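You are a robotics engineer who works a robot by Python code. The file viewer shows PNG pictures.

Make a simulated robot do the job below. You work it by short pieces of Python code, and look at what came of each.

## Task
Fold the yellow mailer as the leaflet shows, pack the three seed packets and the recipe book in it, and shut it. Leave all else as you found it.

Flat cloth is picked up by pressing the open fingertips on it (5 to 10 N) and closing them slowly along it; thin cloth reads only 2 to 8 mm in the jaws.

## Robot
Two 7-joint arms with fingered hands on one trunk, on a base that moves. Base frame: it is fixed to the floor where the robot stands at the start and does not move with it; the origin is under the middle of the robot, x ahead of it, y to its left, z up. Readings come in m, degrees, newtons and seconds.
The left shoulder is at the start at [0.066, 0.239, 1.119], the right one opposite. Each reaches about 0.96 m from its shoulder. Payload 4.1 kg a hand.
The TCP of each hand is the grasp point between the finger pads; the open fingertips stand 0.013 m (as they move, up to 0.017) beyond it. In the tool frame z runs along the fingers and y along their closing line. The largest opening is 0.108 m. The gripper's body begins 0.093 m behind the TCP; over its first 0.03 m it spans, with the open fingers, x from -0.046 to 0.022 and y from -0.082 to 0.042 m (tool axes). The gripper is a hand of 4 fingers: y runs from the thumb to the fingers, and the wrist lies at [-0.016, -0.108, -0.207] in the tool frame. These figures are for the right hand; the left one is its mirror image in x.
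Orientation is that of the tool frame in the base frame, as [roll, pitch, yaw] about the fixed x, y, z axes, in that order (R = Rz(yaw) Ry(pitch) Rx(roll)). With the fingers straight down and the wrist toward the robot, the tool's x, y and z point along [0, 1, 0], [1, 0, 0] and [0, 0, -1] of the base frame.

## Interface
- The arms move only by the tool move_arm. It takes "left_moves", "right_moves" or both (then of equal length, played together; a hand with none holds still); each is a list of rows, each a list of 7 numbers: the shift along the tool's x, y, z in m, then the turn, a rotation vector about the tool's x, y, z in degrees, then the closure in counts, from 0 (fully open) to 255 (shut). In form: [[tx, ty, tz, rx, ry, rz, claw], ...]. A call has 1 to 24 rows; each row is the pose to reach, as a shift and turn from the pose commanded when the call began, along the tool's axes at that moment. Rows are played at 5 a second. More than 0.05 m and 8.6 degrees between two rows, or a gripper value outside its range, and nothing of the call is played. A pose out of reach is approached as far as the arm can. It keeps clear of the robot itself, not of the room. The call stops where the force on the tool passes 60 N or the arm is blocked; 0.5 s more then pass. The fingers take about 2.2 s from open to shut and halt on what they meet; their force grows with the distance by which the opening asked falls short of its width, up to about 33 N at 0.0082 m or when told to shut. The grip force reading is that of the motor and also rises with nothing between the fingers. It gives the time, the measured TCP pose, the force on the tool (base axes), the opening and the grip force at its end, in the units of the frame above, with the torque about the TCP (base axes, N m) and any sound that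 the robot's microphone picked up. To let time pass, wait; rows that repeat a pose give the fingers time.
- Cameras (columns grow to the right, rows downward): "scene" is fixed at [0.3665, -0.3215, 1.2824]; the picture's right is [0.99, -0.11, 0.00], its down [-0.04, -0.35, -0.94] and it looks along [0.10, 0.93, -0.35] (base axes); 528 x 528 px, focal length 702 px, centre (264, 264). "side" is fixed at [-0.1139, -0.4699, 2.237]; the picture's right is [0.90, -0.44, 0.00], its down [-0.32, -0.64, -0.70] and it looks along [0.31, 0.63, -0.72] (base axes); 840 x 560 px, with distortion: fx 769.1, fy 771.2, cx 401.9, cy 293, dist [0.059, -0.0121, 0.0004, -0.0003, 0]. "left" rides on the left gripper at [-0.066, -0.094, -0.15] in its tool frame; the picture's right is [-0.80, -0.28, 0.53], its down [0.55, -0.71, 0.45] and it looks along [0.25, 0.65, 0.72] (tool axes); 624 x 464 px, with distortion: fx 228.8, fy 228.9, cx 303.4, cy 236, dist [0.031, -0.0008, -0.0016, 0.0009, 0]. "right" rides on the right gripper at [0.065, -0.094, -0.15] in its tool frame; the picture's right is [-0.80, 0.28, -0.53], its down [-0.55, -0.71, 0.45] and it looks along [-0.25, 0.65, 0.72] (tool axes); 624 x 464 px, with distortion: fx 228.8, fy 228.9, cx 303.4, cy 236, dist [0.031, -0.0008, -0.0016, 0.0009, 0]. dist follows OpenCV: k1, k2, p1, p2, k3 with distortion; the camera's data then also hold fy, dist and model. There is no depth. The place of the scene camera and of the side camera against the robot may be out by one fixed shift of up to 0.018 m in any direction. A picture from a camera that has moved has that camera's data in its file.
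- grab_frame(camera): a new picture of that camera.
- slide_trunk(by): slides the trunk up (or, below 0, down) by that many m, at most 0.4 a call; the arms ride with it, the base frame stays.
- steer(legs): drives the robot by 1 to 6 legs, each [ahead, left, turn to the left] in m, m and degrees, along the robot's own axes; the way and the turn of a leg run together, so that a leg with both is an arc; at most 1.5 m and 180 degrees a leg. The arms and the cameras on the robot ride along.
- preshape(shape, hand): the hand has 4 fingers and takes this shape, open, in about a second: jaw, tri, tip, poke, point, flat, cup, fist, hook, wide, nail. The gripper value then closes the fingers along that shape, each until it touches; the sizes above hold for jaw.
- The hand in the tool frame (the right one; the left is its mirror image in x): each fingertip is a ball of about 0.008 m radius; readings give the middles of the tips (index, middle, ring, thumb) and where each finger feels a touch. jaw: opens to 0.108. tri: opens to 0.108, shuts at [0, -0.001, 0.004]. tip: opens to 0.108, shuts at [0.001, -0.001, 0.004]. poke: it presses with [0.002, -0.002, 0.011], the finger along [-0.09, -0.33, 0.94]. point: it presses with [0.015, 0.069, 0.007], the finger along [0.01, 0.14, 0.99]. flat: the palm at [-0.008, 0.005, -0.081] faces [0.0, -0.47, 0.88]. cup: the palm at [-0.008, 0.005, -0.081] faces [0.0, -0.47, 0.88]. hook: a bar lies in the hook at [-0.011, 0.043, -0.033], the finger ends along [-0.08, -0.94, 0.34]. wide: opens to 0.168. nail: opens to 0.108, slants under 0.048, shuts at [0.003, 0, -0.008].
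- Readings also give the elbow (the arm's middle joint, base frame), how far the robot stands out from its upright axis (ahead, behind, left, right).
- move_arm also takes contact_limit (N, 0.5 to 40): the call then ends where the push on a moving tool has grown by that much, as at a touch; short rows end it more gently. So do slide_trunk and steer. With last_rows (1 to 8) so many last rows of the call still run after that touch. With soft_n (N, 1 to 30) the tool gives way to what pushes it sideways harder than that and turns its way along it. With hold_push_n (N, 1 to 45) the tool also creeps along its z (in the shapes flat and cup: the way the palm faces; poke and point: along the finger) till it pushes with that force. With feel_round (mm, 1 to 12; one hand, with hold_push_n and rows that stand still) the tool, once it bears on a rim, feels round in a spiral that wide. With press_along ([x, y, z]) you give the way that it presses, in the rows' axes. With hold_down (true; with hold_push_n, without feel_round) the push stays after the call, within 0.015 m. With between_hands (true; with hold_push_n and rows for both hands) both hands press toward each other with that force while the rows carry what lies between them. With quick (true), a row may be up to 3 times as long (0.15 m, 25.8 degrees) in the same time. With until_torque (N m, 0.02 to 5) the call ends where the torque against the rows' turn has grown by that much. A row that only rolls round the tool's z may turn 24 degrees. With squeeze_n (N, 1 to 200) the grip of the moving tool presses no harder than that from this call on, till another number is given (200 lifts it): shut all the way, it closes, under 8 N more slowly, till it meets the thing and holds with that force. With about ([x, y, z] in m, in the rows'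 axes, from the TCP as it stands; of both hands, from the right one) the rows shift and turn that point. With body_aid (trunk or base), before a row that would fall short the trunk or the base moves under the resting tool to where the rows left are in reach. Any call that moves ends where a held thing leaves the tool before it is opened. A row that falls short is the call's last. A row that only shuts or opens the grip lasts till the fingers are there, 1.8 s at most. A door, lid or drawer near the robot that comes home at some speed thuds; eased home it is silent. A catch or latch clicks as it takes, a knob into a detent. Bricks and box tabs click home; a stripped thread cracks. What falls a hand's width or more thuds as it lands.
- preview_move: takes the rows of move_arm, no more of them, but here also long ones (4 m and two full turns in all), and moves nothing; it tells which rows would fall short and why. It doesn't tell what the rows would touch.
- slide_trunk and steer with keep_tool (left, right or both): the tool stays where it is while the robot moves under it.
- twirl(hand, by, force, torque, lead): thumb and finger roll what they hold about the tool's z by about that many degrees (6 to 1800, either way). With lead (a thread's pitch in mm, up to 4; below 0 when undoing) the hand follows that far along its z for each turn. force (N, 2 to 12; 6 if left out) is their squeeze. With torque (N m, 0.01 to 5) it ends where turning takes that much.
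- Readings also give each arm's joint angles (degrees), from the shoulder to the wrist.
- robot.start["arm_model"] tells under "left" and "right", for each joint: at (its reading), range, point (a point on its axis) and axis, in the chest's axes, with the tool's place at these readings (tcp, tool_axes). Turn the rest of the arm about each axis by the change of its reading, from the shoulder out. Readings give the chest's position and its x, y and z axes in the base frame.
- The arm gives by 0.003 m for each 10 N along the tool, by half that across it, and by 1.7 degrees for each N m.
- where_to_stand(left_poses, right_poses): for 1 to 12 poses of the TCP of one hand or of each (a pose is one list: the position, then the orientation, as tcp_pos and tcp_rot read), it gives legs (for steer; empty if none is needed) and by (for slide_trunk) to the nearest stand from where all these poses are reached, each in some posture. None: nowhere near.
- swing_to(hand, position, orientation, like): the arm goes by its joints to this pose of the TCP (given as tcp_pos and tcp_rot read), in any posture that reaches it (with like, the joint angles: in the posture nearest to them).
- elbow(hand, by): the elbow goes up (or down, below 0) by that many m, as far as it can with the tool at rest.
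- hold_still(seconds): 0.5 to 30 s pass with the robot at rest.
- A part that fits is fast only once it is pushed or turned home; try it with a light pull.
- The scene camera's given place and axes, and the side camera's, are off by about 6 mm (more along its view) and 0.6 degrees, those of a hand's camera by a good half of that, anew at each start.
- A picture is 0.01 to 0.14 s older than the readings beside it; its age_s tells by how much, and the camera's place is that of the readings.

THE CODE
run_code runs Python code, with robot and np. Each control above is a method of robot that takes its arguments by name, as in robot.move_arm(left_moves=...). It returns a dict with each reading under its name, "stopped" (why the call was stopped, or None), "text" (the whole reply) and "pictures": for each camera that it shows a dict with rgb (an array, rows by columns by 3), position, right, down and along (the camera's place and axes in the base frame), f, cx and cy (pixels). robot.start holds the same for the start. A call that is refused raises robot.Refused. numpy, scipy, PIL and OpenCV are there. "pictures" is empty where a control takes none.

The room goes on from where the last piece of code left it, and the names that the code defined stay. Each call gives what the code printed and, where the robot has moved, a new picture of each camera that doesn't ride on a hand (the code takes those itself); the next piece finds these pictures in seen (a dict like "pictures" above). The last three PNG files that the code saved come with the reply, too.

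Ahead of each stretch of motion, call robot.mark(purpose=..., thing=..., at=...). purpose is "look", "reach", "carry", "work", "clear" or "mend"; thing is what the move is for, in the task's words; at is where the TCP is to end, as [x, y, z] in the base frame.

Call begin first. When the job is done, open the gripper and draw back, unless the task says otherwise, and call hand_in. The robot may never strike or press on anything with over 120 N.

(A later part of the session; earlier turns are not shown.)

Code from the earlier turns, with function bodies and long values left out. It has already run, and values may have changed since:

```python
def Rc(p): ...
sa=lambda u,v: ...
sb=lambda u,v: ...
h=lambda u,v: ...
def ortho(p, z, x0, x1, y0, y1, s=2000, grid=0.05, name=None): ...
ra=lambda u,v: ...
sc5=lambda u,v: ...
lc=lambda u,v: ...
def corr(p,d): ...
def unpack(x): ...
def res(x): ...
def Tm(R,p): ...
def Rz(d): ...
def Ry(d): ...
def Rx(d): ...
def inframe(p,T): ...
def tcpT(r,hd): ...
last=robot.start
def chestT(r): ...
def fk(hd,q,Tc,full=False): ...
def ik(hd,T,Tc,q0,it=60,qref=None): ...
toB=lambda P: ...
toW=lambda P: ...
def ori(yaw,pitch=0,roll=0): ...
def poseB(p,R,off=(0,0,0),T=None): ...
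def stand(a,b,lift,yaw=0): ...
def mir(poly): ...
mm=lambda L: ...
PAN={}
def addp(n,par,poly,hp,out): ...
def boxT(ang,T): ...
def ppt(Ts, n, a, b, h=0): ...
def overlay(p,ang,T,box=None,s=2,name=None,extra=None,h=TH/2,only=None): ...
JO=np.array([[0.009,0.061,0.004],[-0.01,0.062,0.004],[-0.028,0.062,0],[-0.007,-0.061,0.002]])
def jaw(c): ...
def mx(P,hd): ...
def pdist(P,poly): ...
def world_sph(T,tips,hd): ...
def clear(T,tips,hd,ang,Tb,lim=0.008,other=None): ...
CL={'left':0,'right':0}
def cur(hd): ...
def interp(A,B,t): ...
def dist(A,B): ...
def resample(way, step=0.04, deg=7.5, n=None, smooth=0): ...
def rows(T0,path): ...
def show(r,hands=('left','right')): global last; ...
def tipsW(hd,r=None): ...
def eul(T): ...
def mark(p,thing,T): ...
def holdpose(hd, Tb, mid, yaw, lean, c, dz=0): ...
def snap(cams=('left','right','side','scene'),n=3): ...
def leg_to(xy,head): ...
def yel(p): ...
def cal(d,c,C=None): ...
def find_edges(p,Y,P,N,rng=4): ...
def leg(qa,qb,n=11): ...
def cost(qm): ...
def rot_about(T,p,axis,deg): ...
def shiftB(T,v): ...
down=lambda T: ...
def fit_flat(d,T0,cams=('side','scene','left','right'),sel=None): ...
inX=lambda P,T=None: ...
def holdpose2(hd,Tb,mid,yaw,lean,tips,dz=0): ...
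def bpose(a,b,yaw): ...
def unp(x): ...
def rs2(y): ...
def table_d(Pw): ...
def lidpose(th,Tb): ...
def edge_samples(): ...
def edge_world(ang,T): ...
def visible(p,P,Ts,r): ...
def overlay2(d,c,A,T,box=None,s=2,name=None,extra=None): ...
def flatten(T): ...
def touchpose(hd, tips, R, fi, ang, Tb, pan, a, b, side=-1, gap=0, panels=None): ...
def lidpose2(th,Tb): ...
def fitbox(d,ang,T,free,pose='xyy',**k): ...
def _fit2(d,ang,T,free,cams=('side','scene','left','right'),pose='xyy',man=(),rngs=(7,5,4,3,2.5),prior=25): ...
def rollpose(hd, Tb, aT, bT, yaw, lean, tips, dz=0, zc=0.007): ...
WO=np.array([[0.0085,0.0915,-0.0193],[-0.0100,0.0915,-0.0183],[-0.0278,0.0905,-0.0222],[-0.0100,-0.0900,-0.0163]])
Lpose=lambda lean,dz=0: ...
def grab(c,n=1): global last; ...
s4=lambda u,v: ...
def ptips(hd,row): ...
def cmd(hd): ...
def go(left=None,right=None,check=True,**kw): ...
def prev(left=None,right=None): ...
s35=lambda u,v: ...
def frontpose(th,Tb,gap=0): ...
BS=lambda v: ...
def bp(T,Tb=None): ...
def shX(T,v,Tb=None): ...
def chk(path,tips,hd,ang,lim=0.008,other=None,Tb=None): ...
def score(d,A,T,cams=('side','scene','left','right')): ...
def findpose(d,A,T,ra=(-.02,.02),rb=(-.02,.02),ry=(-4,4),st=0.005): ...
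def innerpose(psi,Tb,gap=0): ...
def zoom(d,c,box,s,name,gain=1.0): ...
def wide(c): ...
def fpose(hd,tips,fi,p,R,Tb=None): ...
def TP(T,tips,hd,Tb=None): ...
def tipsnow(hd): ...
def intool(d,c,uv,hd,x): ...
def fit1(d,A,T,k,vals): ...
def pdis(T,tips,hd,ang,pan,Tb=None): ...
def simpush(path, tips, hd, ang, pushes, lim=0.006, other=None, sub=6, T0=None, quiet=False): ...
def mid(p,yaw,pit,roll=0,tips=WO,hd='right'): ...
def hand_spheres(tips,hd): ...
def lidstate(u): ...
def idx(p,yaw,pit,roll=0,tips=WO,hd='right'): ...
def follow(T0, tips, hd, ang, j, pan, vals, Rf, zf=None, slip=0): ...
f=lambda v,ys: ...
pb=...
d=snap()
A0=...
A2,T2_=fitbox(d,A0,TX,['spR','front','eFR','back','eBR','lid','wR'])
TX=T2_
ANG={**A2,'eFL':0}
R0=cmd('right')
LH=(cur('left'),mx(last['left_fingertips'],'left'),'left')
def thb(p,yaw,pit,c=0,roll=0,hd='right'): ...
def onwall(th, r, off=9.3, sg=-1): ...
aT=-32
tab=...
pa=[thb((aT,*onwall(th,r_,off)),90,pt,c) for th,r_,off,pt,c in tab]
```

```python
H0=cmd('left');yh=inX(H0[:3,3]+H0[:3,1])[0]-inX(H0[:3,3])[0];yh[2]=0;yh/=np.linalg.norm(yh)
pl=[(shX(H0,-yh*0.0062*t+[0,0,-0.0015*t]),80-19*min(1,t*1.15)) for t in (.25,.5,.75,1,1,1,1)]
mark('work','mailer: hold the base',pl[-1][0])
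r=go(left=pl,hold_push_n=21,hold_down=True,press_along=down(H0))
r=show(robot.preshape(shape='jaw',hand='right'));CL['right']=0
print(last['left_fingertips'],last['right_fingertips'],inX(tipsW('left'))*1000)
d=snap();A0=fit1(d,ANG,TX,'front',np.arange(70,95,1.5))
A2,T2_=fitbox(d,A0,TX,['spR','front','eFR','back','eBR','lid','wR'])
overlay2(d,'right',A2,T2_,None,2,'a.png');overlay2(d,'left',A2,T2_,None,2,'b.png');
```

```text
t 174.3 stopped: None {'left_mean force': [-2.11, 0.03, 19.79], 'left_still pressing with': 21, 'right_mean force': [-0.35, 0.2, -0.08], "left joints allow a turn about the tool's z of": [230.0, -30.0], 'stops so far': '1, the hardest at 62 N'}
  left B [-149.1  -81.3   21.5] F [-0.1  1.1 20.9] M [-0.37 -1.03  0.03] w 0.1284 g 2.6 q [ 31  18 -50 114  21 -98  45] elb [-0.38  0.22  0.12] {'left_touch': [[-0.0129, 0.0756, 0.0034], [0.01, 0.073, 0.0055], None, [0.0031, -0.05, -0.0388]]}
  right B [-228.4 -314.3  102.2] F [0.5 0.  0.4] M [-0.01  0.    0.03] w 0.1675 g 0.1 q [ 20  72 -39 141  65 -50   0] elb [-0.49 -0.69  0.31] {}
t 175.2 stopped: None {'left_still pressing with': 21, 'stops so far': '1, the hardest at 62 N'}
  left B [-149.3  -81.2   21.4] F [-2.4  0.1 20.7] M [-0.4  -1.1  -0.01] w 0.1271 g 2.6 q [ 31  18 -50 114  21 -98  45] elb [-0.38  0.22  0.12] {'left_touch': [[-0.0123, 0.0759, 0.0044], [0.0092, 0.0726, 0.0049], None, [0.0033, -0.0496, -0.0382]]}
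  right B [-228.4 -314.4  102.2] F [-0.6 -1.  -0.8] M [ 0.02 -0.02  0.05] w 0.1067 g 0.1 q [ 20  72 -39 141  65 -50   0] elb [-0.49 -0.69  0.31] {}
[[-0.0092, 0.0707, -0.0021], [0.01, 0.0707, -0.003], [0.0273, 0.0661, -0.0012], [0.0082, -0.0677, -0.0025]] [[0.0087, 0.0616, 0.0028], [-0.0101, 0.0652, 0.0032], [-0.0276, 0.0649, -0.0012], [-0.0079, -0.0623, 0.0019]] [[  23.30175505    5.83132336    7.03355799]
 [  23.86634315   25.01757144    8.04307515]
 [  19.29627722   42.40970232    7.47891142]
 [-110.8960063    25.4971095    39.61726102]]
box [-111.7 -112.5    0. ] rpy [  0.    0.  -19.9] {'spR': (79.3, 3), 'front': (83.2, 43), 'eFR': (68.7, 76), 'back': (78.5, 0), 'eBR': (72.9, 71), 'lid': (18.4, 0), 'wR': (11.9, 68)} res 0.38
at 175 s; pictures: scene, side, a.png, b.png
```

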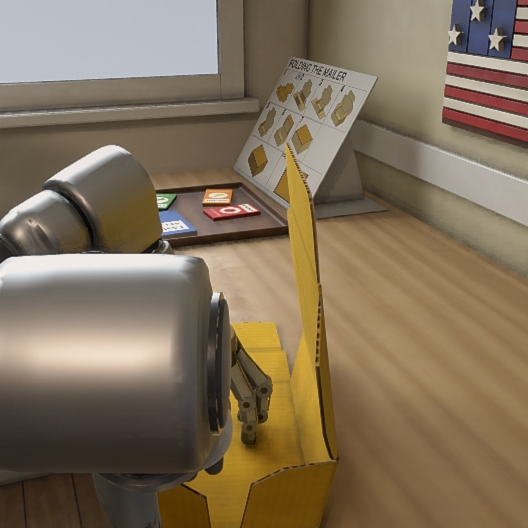

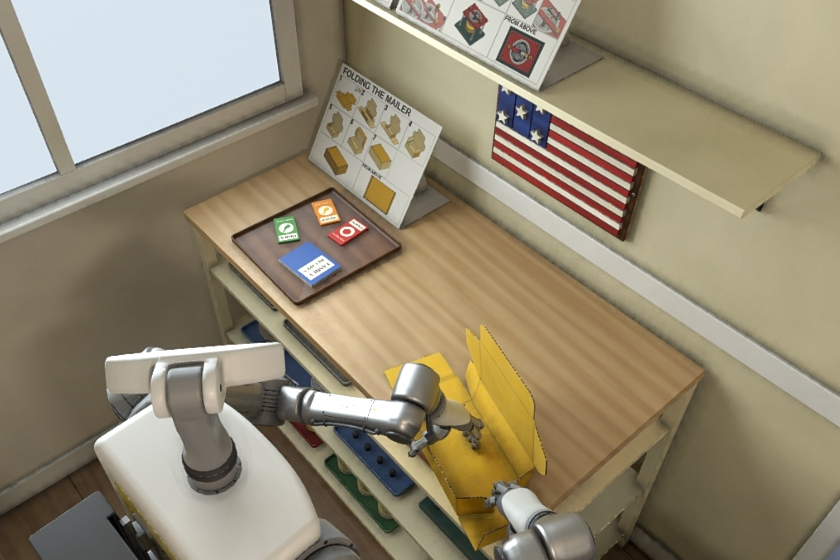

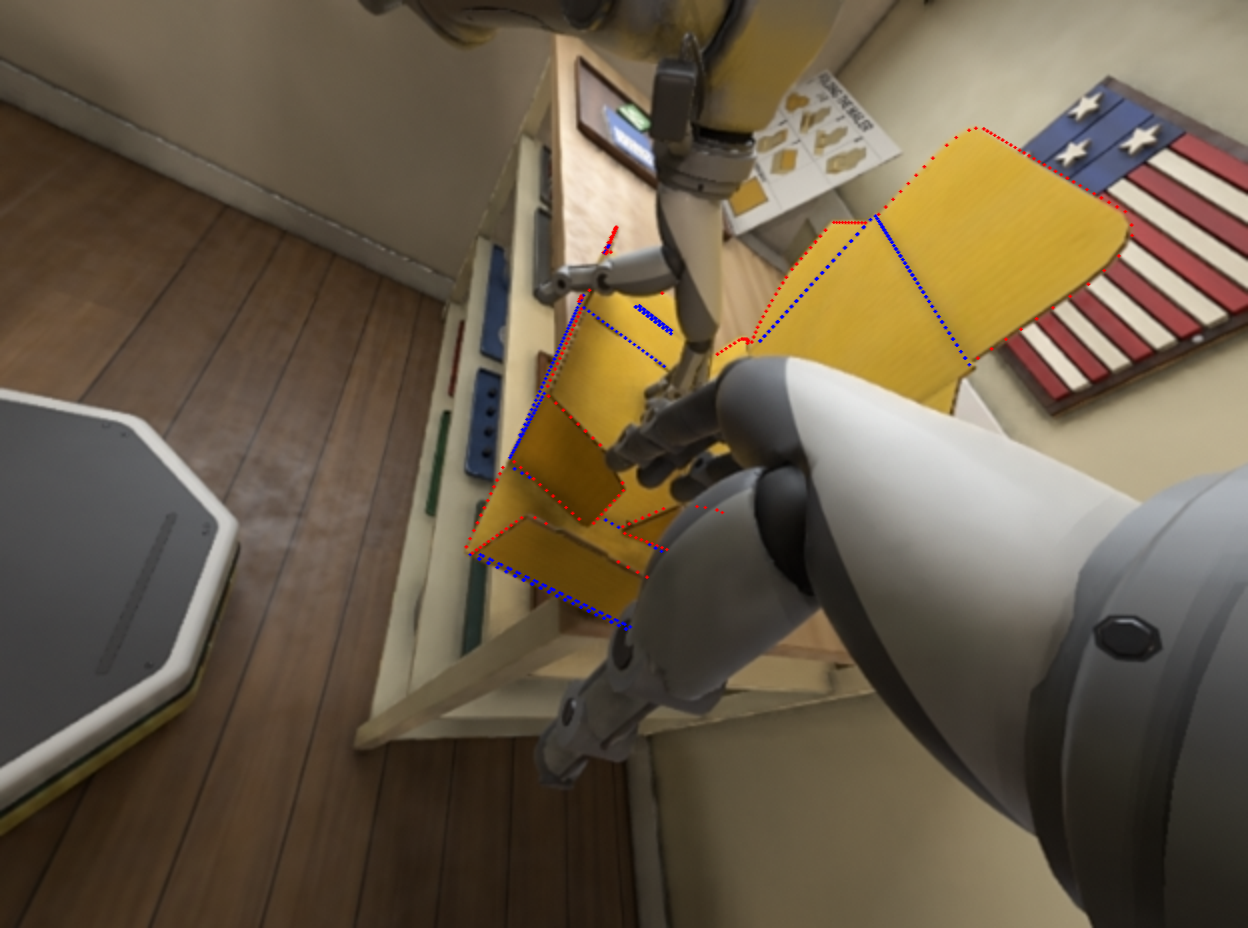

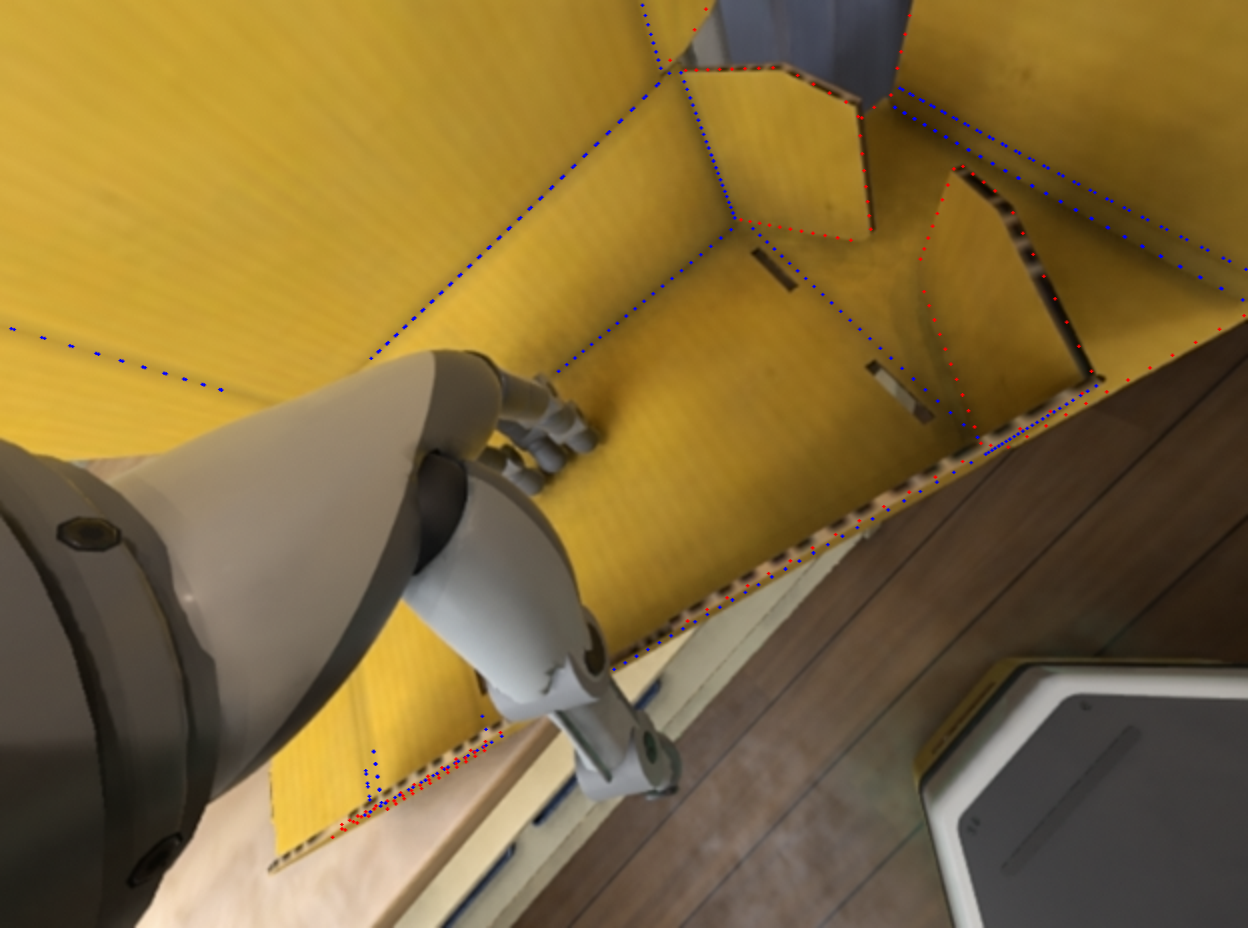

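```python
TX=T2_;ANG={**A2,'eFL':0};R0=cmd('right');LH=(cur('left'),mx(last['left_fingertips'],'left'),'left');print(TP(R0,JO,'right'))
W=[(R0,0),thb((aT,-268,62),88,22),thb((aT,-236,8),90,46),thb((aT,-208,-15),90,56),thb((aT,-194,-14),90,56)]
pa=resample(W,0.03,7.5,smooth=1)
simpush(pa,JO,'right',ANG,{},0.016,LH,T0=R0)
mark('reach','mailer: under the right outer wall',pa[-1][0])
r=go(right=pa)
d=snap();A2,T2_=fitbox(d,ANG,TX,['spR','front','eFR','back','eBR','lid','wR'])
overlay2(d,'right',A2,T2_,None,2,'a.png');overlay2(d,'left',A2,T2_,None,2,'b.png');print(inX(tipsW('right'),T2_)*1000)
```

```text
[[-45.0, -168.0, 102.0], [-26.0, -168.0, 102.0], [-8.0, -170.0, 106.0], [-39.0, -290.0, 96.0]]
0 [-26.0, -162.0, 104.0] {} {} {}
1 [-25.0, -156.0, 105.0] {} {} {}
2 [-26.0, -153.0, 104.0] {} {} {}
3 [-27.0, -151.0, 103.0] {} {} {}
4 [-28.0, -149.0, 99.0] {} {} {}
5 [-29.0, -147.0, 95.0] {} {} {}
6 [-29.0, -142.0, 90.0] {} {} {'eFR': 'idxT:12'}
7 [-29.0, -124.0, 87.0] {} {} {'eFR': 'idxT:6', 'outR': 'th3:3', 'spR': 'th3:3', 'inR': 'th3:9'}
t 177.3 stopped: None {'left_still pressing with': 21, "right joints allow a turn about the tool's z of": [90.0, -360.0], 'stops so far': '1, the hardest at 62 N'}
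  left B [-149.4  -81.    21.2] F [-2.8  1.2 19.5] M [-0.44 -1.19  0.03] w 0.1286 g 3.0 q [ 31  18 -50 114  21 -98  45] elb [-0.38  0.22  0.12] {'left_touch': [[-0.013, 0.0769, 0.0041], [0.0097, 0.0729, 0.0047], None, [0.0036, -0.0525, -0.0385]]}
  right B [-203.7 -249.7   37.7] F [ 0.   0.8 -0.4] M [ 0.01 -0.01  0.01] w 0.1043 g 0.1 q [ -1  43 -16 110 131 -46 -88] elb [-0.58 -0.59  0.13] {}
box [-111.1 -112.7    0. ] rpy [  0.   0. -20.] {'spR': (77.3, 4), 'front': (81.9, 77), 'eFR': (69.0, 43), 'back': (79.3, 0), 'eBR': (74.0, 62), 'lid': (17.6, 0), 'wR': (11.4, 68)} res 0.41
[[ -48.77474807 -123.73022155   87.25726682]
 [ -30.07899592 -122.44590512   86.3858411 ]
 [ -12.0660351  -125.66102416   89.75574494]
 [ -33.70067922 -193.30924025  -14.541911  ]]
at 177 s; pictures: scene, side, a.png, b.png
```

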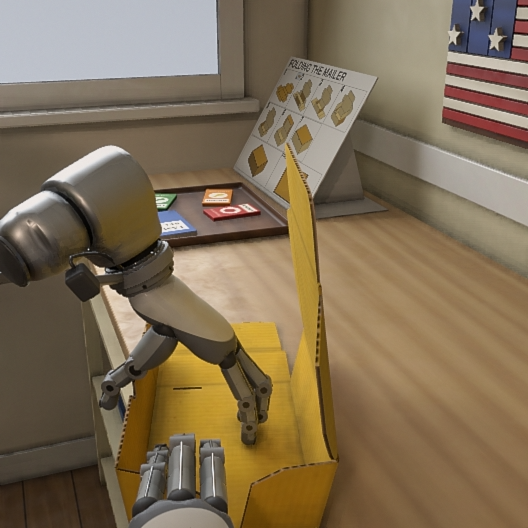

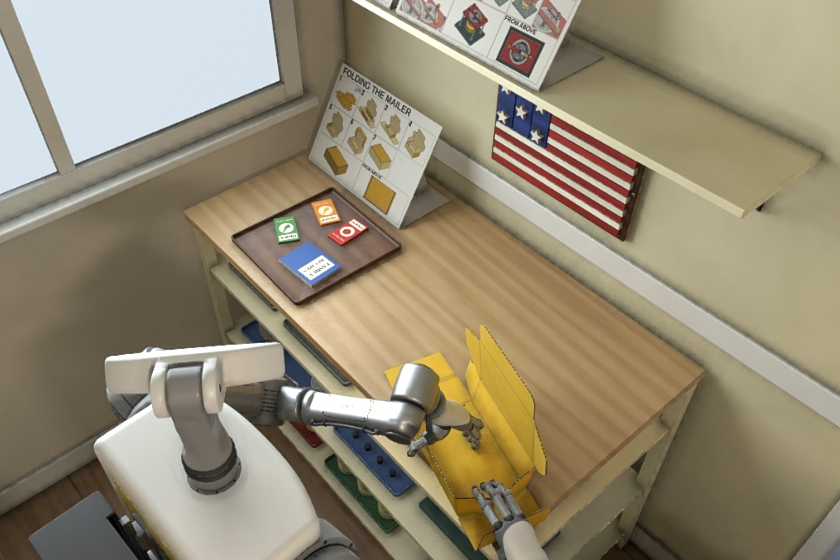

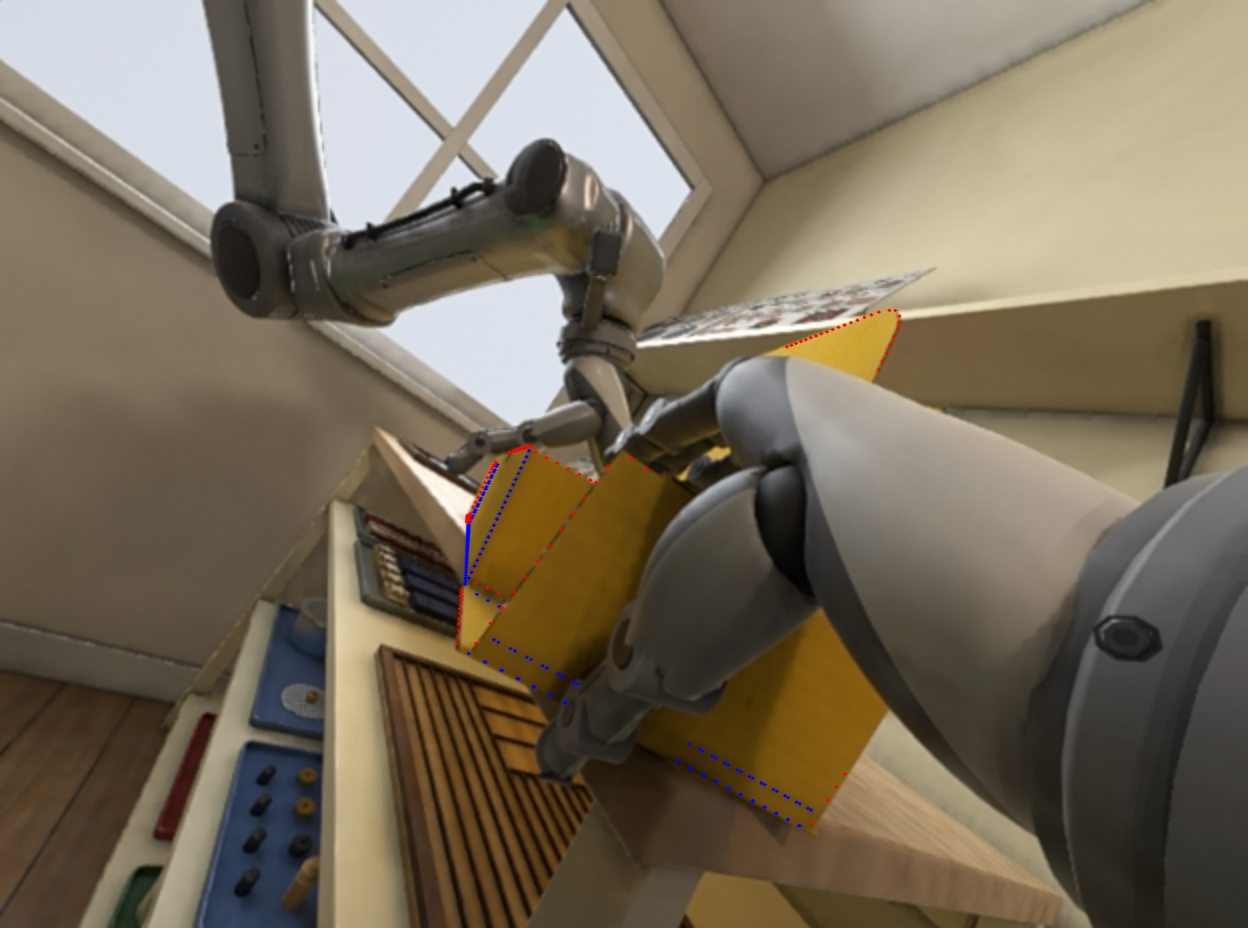

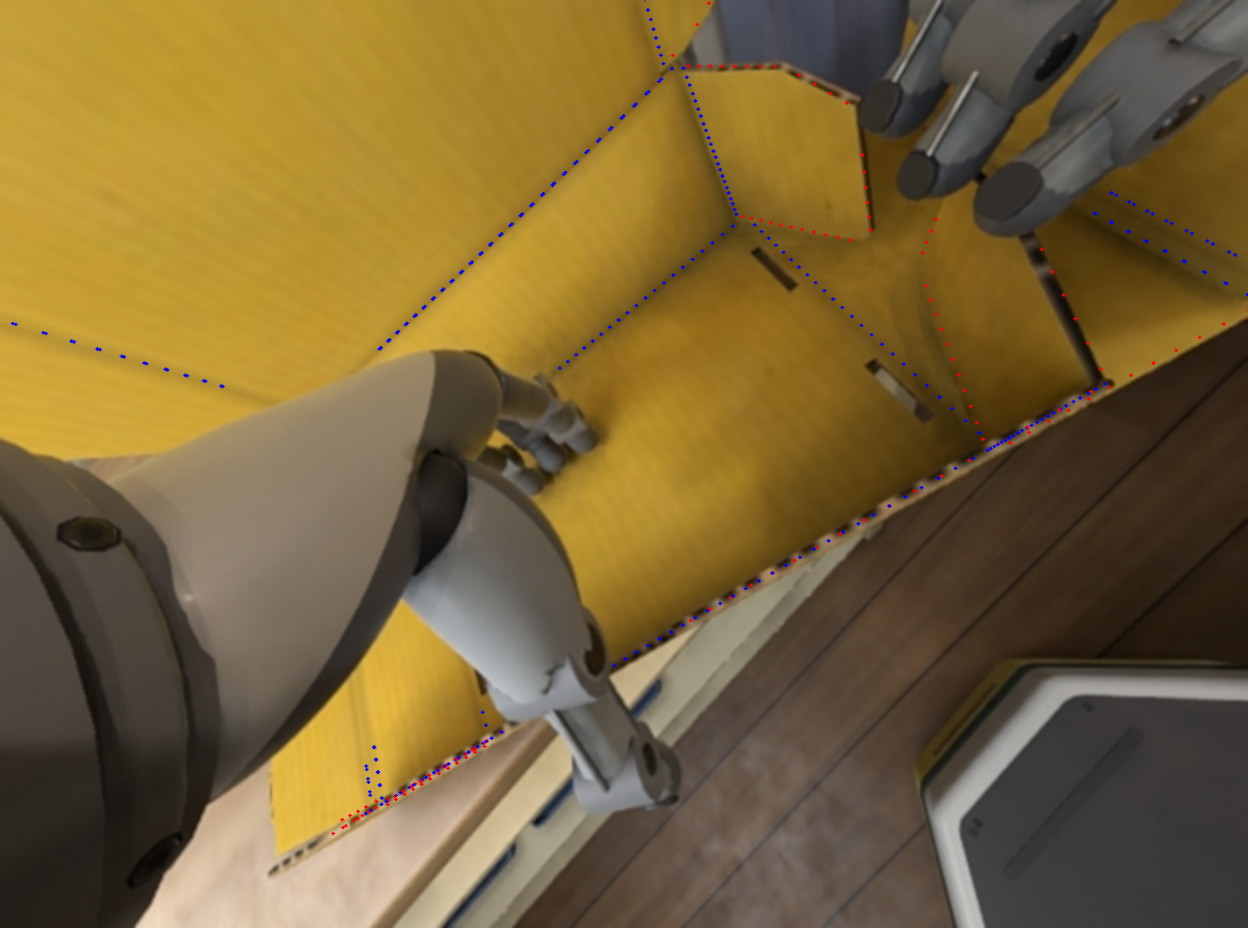

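```python
TX=T2_;ANG={**A2,'eFL':0}
tab=[(0,69,11.5,57,0),(5,68,10,57,0),(11,67.5,9.5,57,0),(18,67,9.3,56,0),(26,66,9.3,55,0),(34,65,9.3,53,0),(42,64,9.3,51,0)]
pa=[thb((aT,*onwall(th,r_,off)),90,pt,c) for th,r_,off,pt,c in tab]
mark('work','mailer: raise the right side wall',pa[-1][0])
r=go(right=pa,contact_limit=9)
d=snap();A0=fit1(d,ANG,TX,'outR',np.arange(0,55,2.))
A2,T2_=fitbox(d,A0,TX,['outR','spR','front','eFR','back','eBR','lid','wR'])
overlay2(d,'right',A2,T2_,None,2,'a.png');overlay2(d,'left',A2,T2_,None,2,'b.png');print(inX(tipsW('right'),T2_)*1000)
```

```text
t 180.1 stopped: None {'left_still pressing with': 21, "right joints allow a turn about the tool's z of": [80.0, -330.0], 'stops so far': '1, the hardest at 62 N'}
  left B [-148.9  -82.8   23.3] F [-2.9  1.2 21.1] M [-0.5  -1.21  0.03] w 0.1262 g 0.9 q [ 31  18 -50 114  21 -98  45] elb [-0.38  0.21  0.12] {'left_touch': [[-0.0134, 0.0762, 0.0051], [0.0106, 0.0736, 0.0049], None, [0.0031, -0.0504, -0.038]]}
  right B [-193.3 -226.6   84.6] F [-1.3 -2.5 -0.2] M [-0.08  0.05 -0.03] w 0.1048 g 0.1 q [  5  51 -24 120 124 -32 -75] elb [-0.55 -0.63  0.18] {'right_touch': [None, None, None, [-0.0062, -0.0505, -0.0047]]}
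box [-111.  -112.7    0. ] rpy [  0.   0. -20.] {'outR': (41.8, 43), 'spR': (78.3, 4), 'front': (83.2, 75), 'eFR': (75.4, 21), 'back': (77.3, 0), 'eBR': (76.2, 21), 'lid': (17.8, 0), 'wR': (11.5, 69)} res 0.37
[[ -47.03031714  -94.37051538  130.89191149]
 [ -28.32773439  -93.24358353  129.95200577]
 [ -10.33443578  -96.24242412  133.61372127]
 [ -31.60110974 -170.30084916   37.29498862]]
at 180 s; pictures: scene, side, a.png, b.png
```

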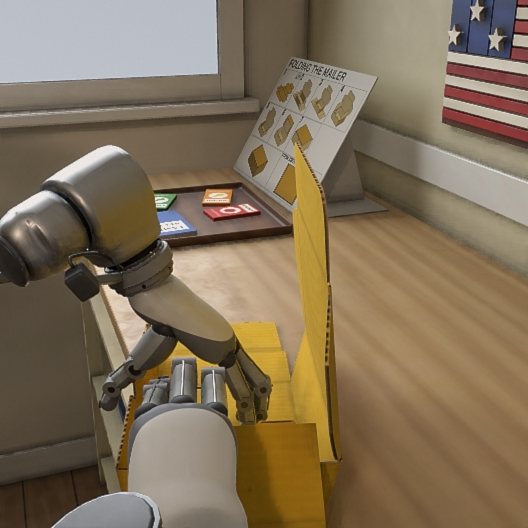

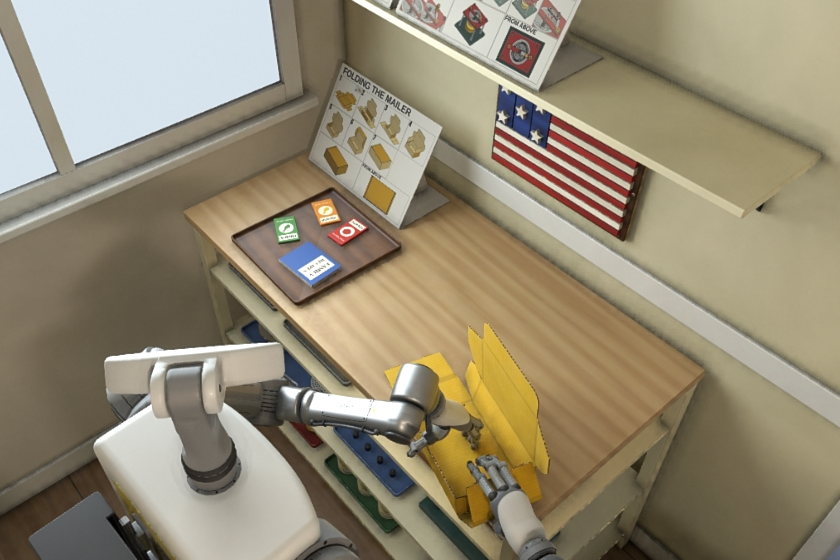

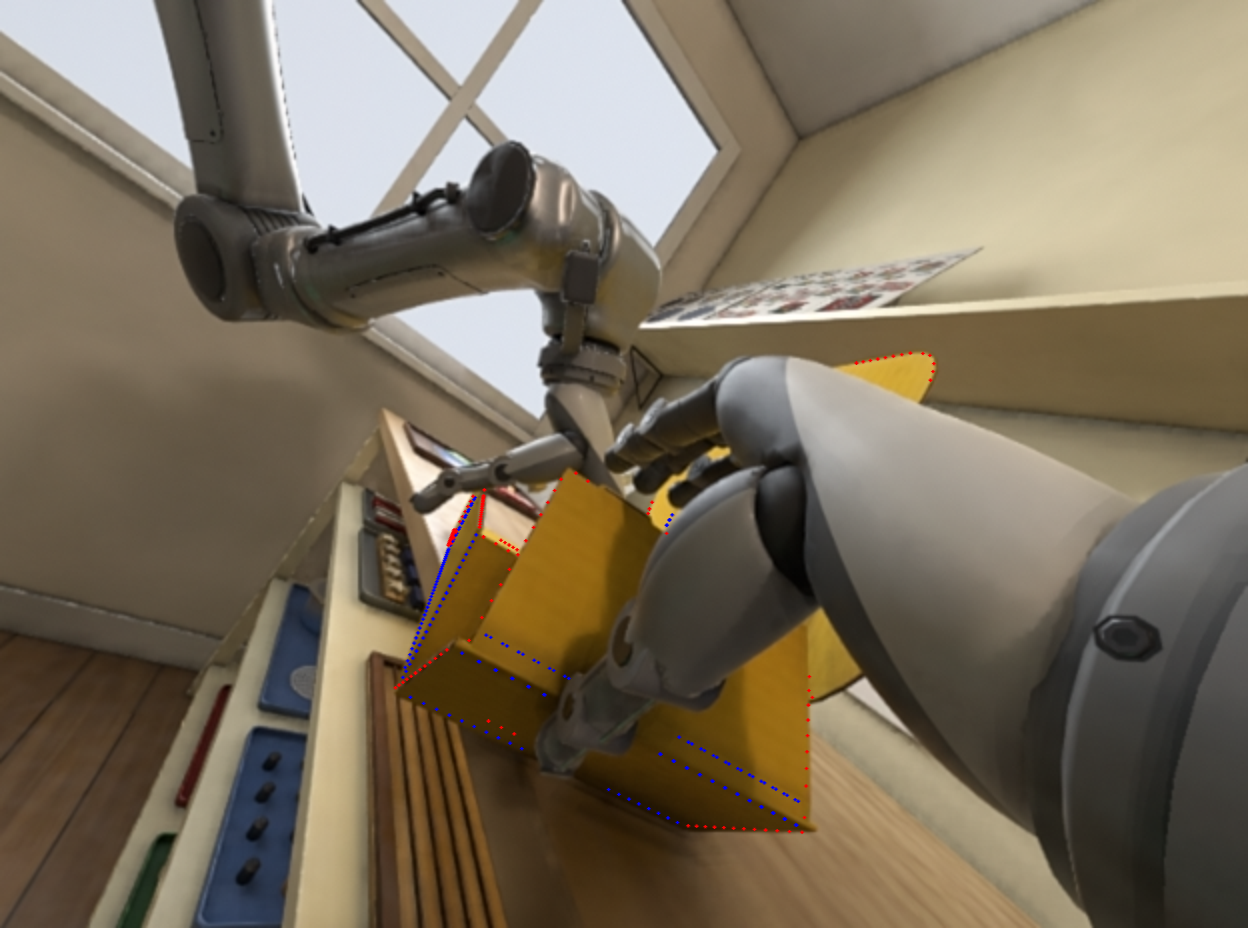

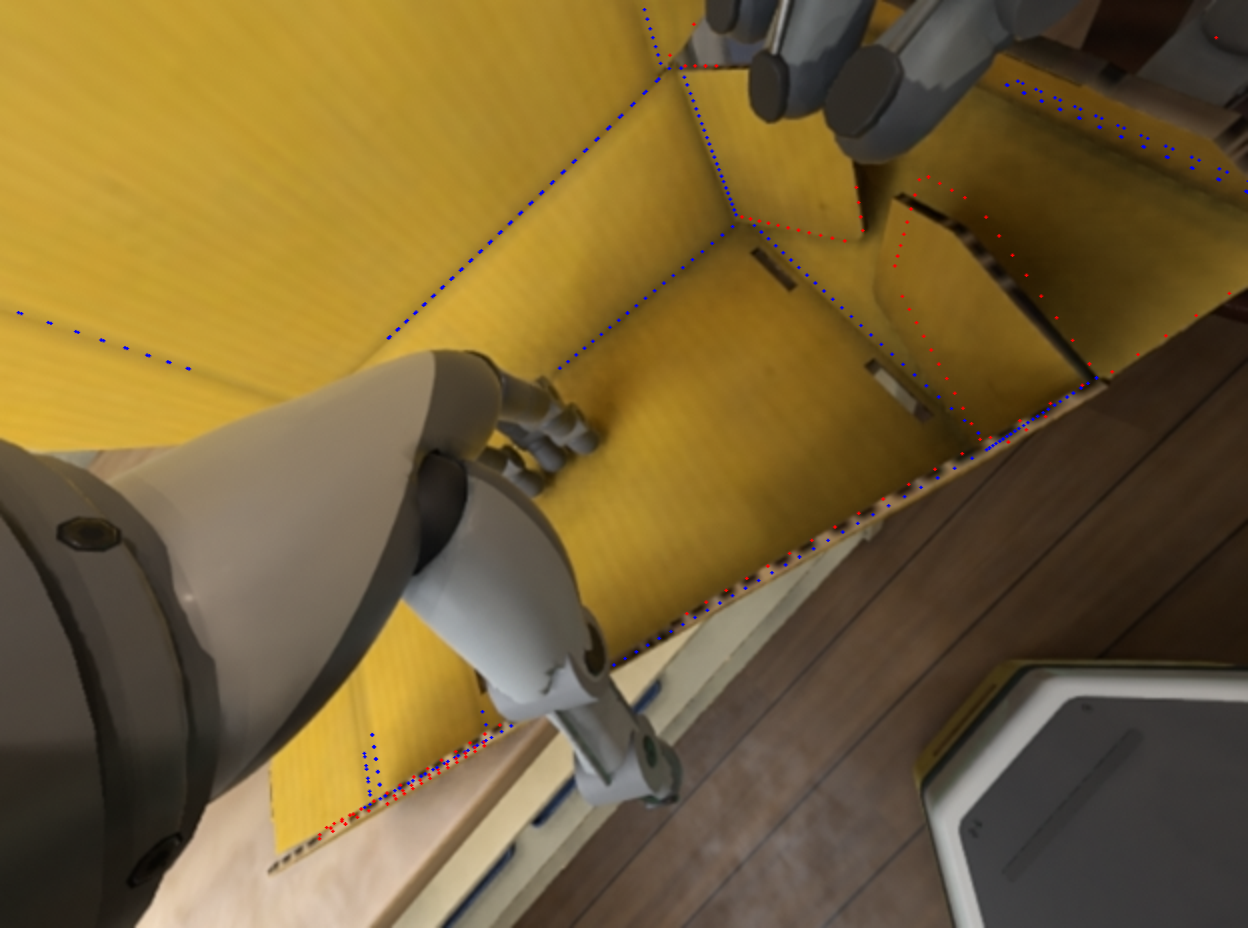

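```python
TX=T2_;ANG={**A2,'eFL':0};LH=(cur('left'),mx(last['left_fingertips'],'left'),'left')
tab=[(50,62.5,49,0,-30),(58,61,47,10,-27),(66,60,45,22,-24),(73,59,43,35,-21),(80,58,41,48,-19),(85,57,39,60,-18),(88,56,38,68,-18)]
pa=[thb((a,*onwall(th,r_,9.6)),90,pt,c) for th,r_,pt,c,a in tab]
for (T,c),t in zip(pa,tab): print(t[0],clear(T,jaw(c),'right',{**ANG,'outR':t[0],'eFR':88,'eBR':88},TX,0.016,LH))
mark('work','mailer: raise the right side wall',pa[-1][0])
r=go(right=pa,contact_limit=9)
d=snap();A0={**ANG,'outR':87,'eFR':89,'eBR':89}
for k,v in(('outR',np.arange(70,95,1.5)),('spR',np.arange(55,110,2.)),('back',np.arange(70,95,1.5)),('front',np.arange(70,95,1.5))): A0=fit1(d,A0,TX,k,v)
A2,T2_=fitbox(d,A0,TX,['outR','spR','front','back','lid','wR'])
overlay2(d,'right',A2,T2_,None,2,'a.png');overlay2(d,'left',A2,T2_,None,2,'b.png');print(inX(tipsW('right'),T2_)*1000)
```

```text
50 {'outR': 'th3:1', 'spR': 'th3:2', 'inR': 'th3:10'}
58 {'outR': 'th3:1', 'spR': 'th3:4', 'inR': 'th3:11'}
66 {'outR': 'th3:1', 'spR': 'th3:5', 'inR': 'th3:13'}
73 {'outR': 'th3:1', 'spR': 'th3:7', 'inR': 'idxT:13'}
80 {'eFR': 'th3:12', 'outR': 'th3:1', 'spR': 'th3:8', 'inR': 'idxT:15'}
85 {'eFR': 'th3:7', 'outR': 'th3:1', 'spR': 'th3:9', 'inR': 'th3:16'}
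88 {'eFR': 'th3:4', 'outR': 'th3:1', 'spR': 'th3:10'}
t 182.6 stopped: None {'left_still pressing with': 21, "right joints allow a turn about the tool's z of": [0.0, 0.0], 'stops so far': '1, the hardest at 62 N'}
  left B [-148.5  -82.9   23.3] F [-2.   1.4 21. ] M [-0.49 -1.21  0.04] w 0.126 g 0.4 q [ 31  18 -50 114  21 -98  45] elb [-0.38  0.21  0.12] {'left_touch': [[-0.0133, 0.0753, 0.0051], [0.0101, 0.0742, 0.005], None, [0.0028, -0.0504, -0.0378]]}
  right B [-164.6 -194.9   85.3] F [-0.8 -1.6  1.5] M [-0.07  0.02 -0.03] w 0.0831 g 0.1 q [ 32  64 -60 126  90  -8 -33] elb [-0.43 -0.66  0.28] {'right_touch': [None, None, None, [-0.0061, -0.0487, 0.0039]]}
box [-111.3 -112.3    0. ] rpy [  0.    0.  -19.9] {'outR': (77.6, 44), 'spR': (81.2, 5), 'front': (83.5, 60), 'back': (79.4, 0), 'lid': (18.7, 0), 'wR': (11.7, 72)} res 0.41
[[ -30.73520162  -54.87078969  110.13822668]
 [ -11.33529271  -56.57970317  111.16445707]
 [   6.57183366  -58.9188998   113.98633314]
 [ -16.84012982 -139.1424905    49.59025048]]
at 184 s; pictures: scene, side, a.png, b.png
```

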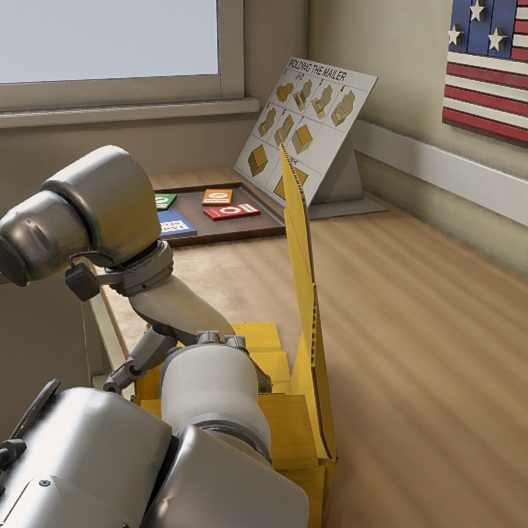

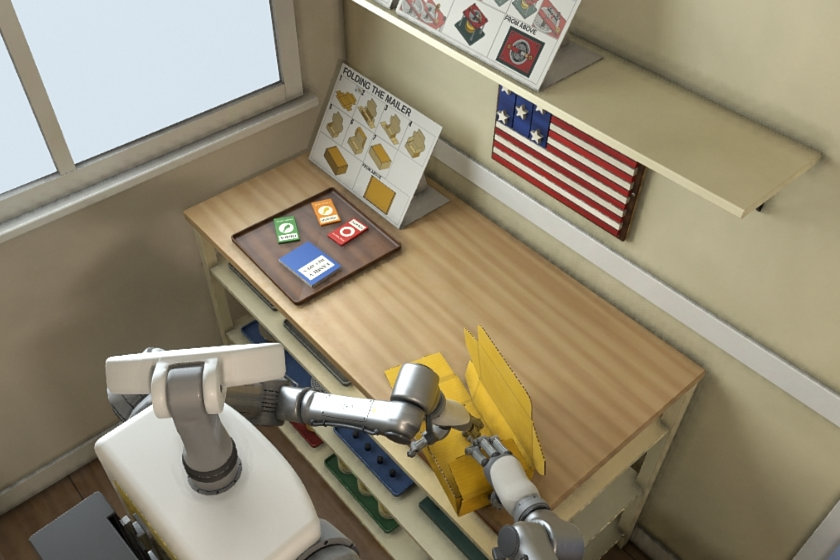

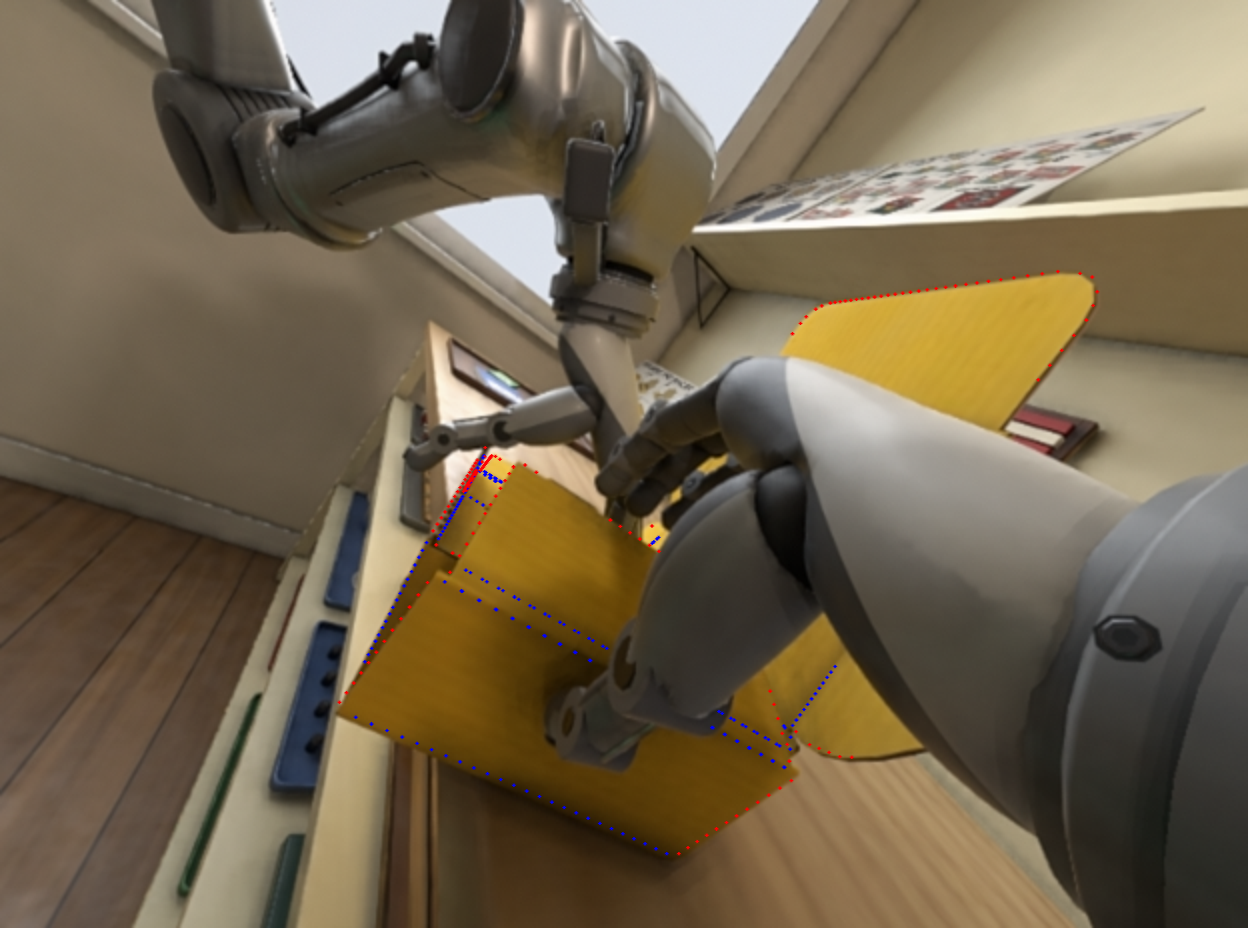

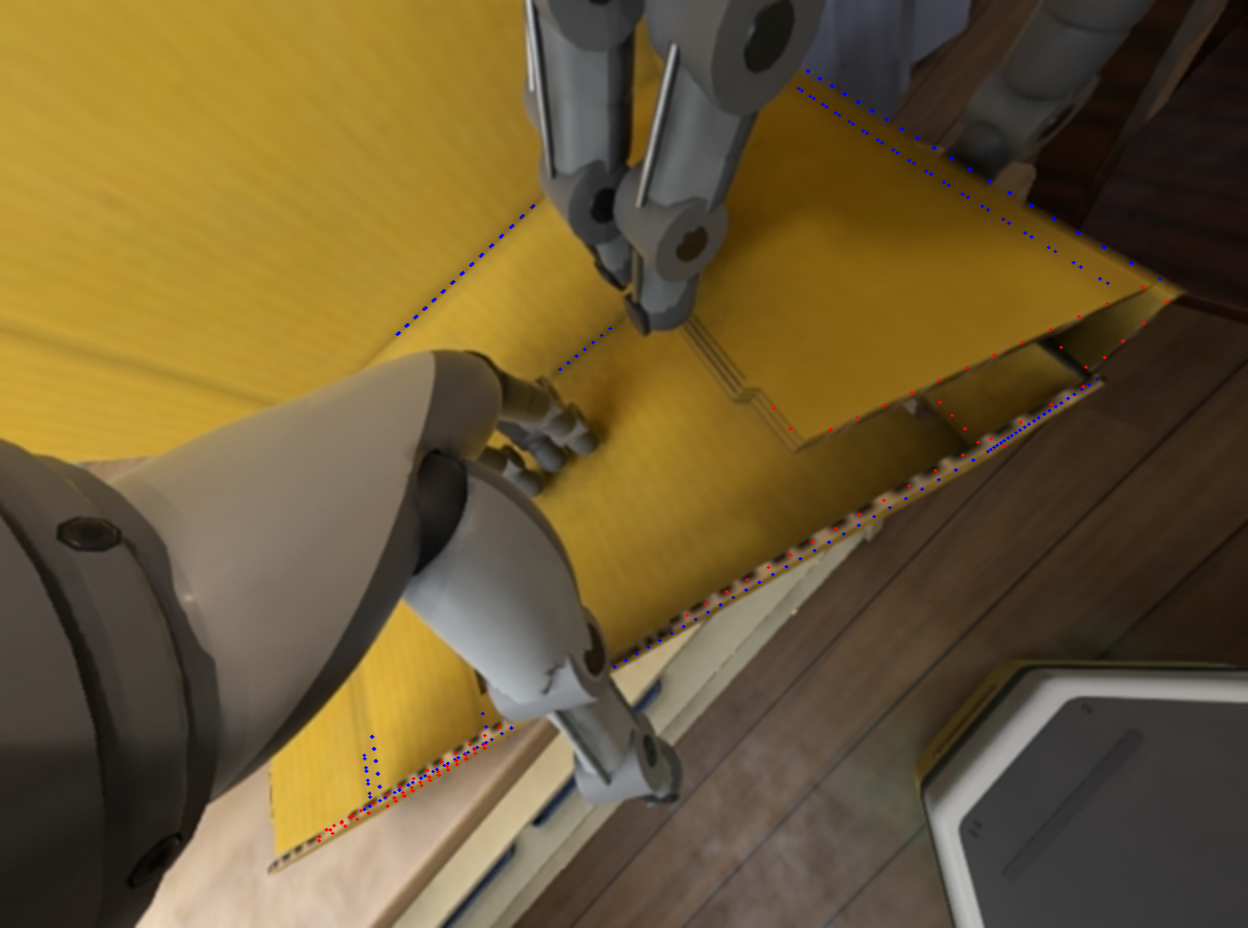

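```python
tr,P=tipsnow('right');print((tr*1000).round(1).tolist(),(inX(P)*1000).round(0).tolist(),(jaw(68)*1000).round(1).tolist())
d=snap();A0={**A2,'outR':85}
for k,v in(('outR',np.arange(70,95,1.)),('spR',np.arange(55,110,1.5)),('back',np.arange(70,95,1.5)),('front',np.arange(70,95,1.5))): A0=fit1(d,A0,TX,k,v)
A2,T2_=fitbox(d,A0,TX,['outR','spR','front','back','lid','wR'])
overlay2(d,'right',A2,T2_,(150,200,470,450),4,'a.png');overlay2(d,'left',A2,T2_,None,2,'b.png');
```

```text
[[9.4, 46.8, 4.9], [-9.7, 47.3, 4.1], [-27.8, 46.7, -0.2], [-5.2, -46.5, 1.8]] [[-32.0, -54.0, 110.0], [-13.0, -54.0, 111.0], [5.0, -57.0, 114.0], [-18.0, -129.0, 55.0]] [[9.0, 46.9, 4.0], [-10.0, 47.6, 4.0], [-28.0, 47.6, 0.0], [-4.9, -47.1, 2.3]]
box [-110.9 -113.4    0. ] rpy [  0.    0.  -19.8] {'outR': (83.9, 42), 'spR': (80.0, 5), 'front': (83.6, 62), 'back': (80.0, 0), 'lid': (18.6, 0), 'wR': (12.2, 72)} res 0.34
at 184 s; pictures: scene, side, a.png, b.png
```

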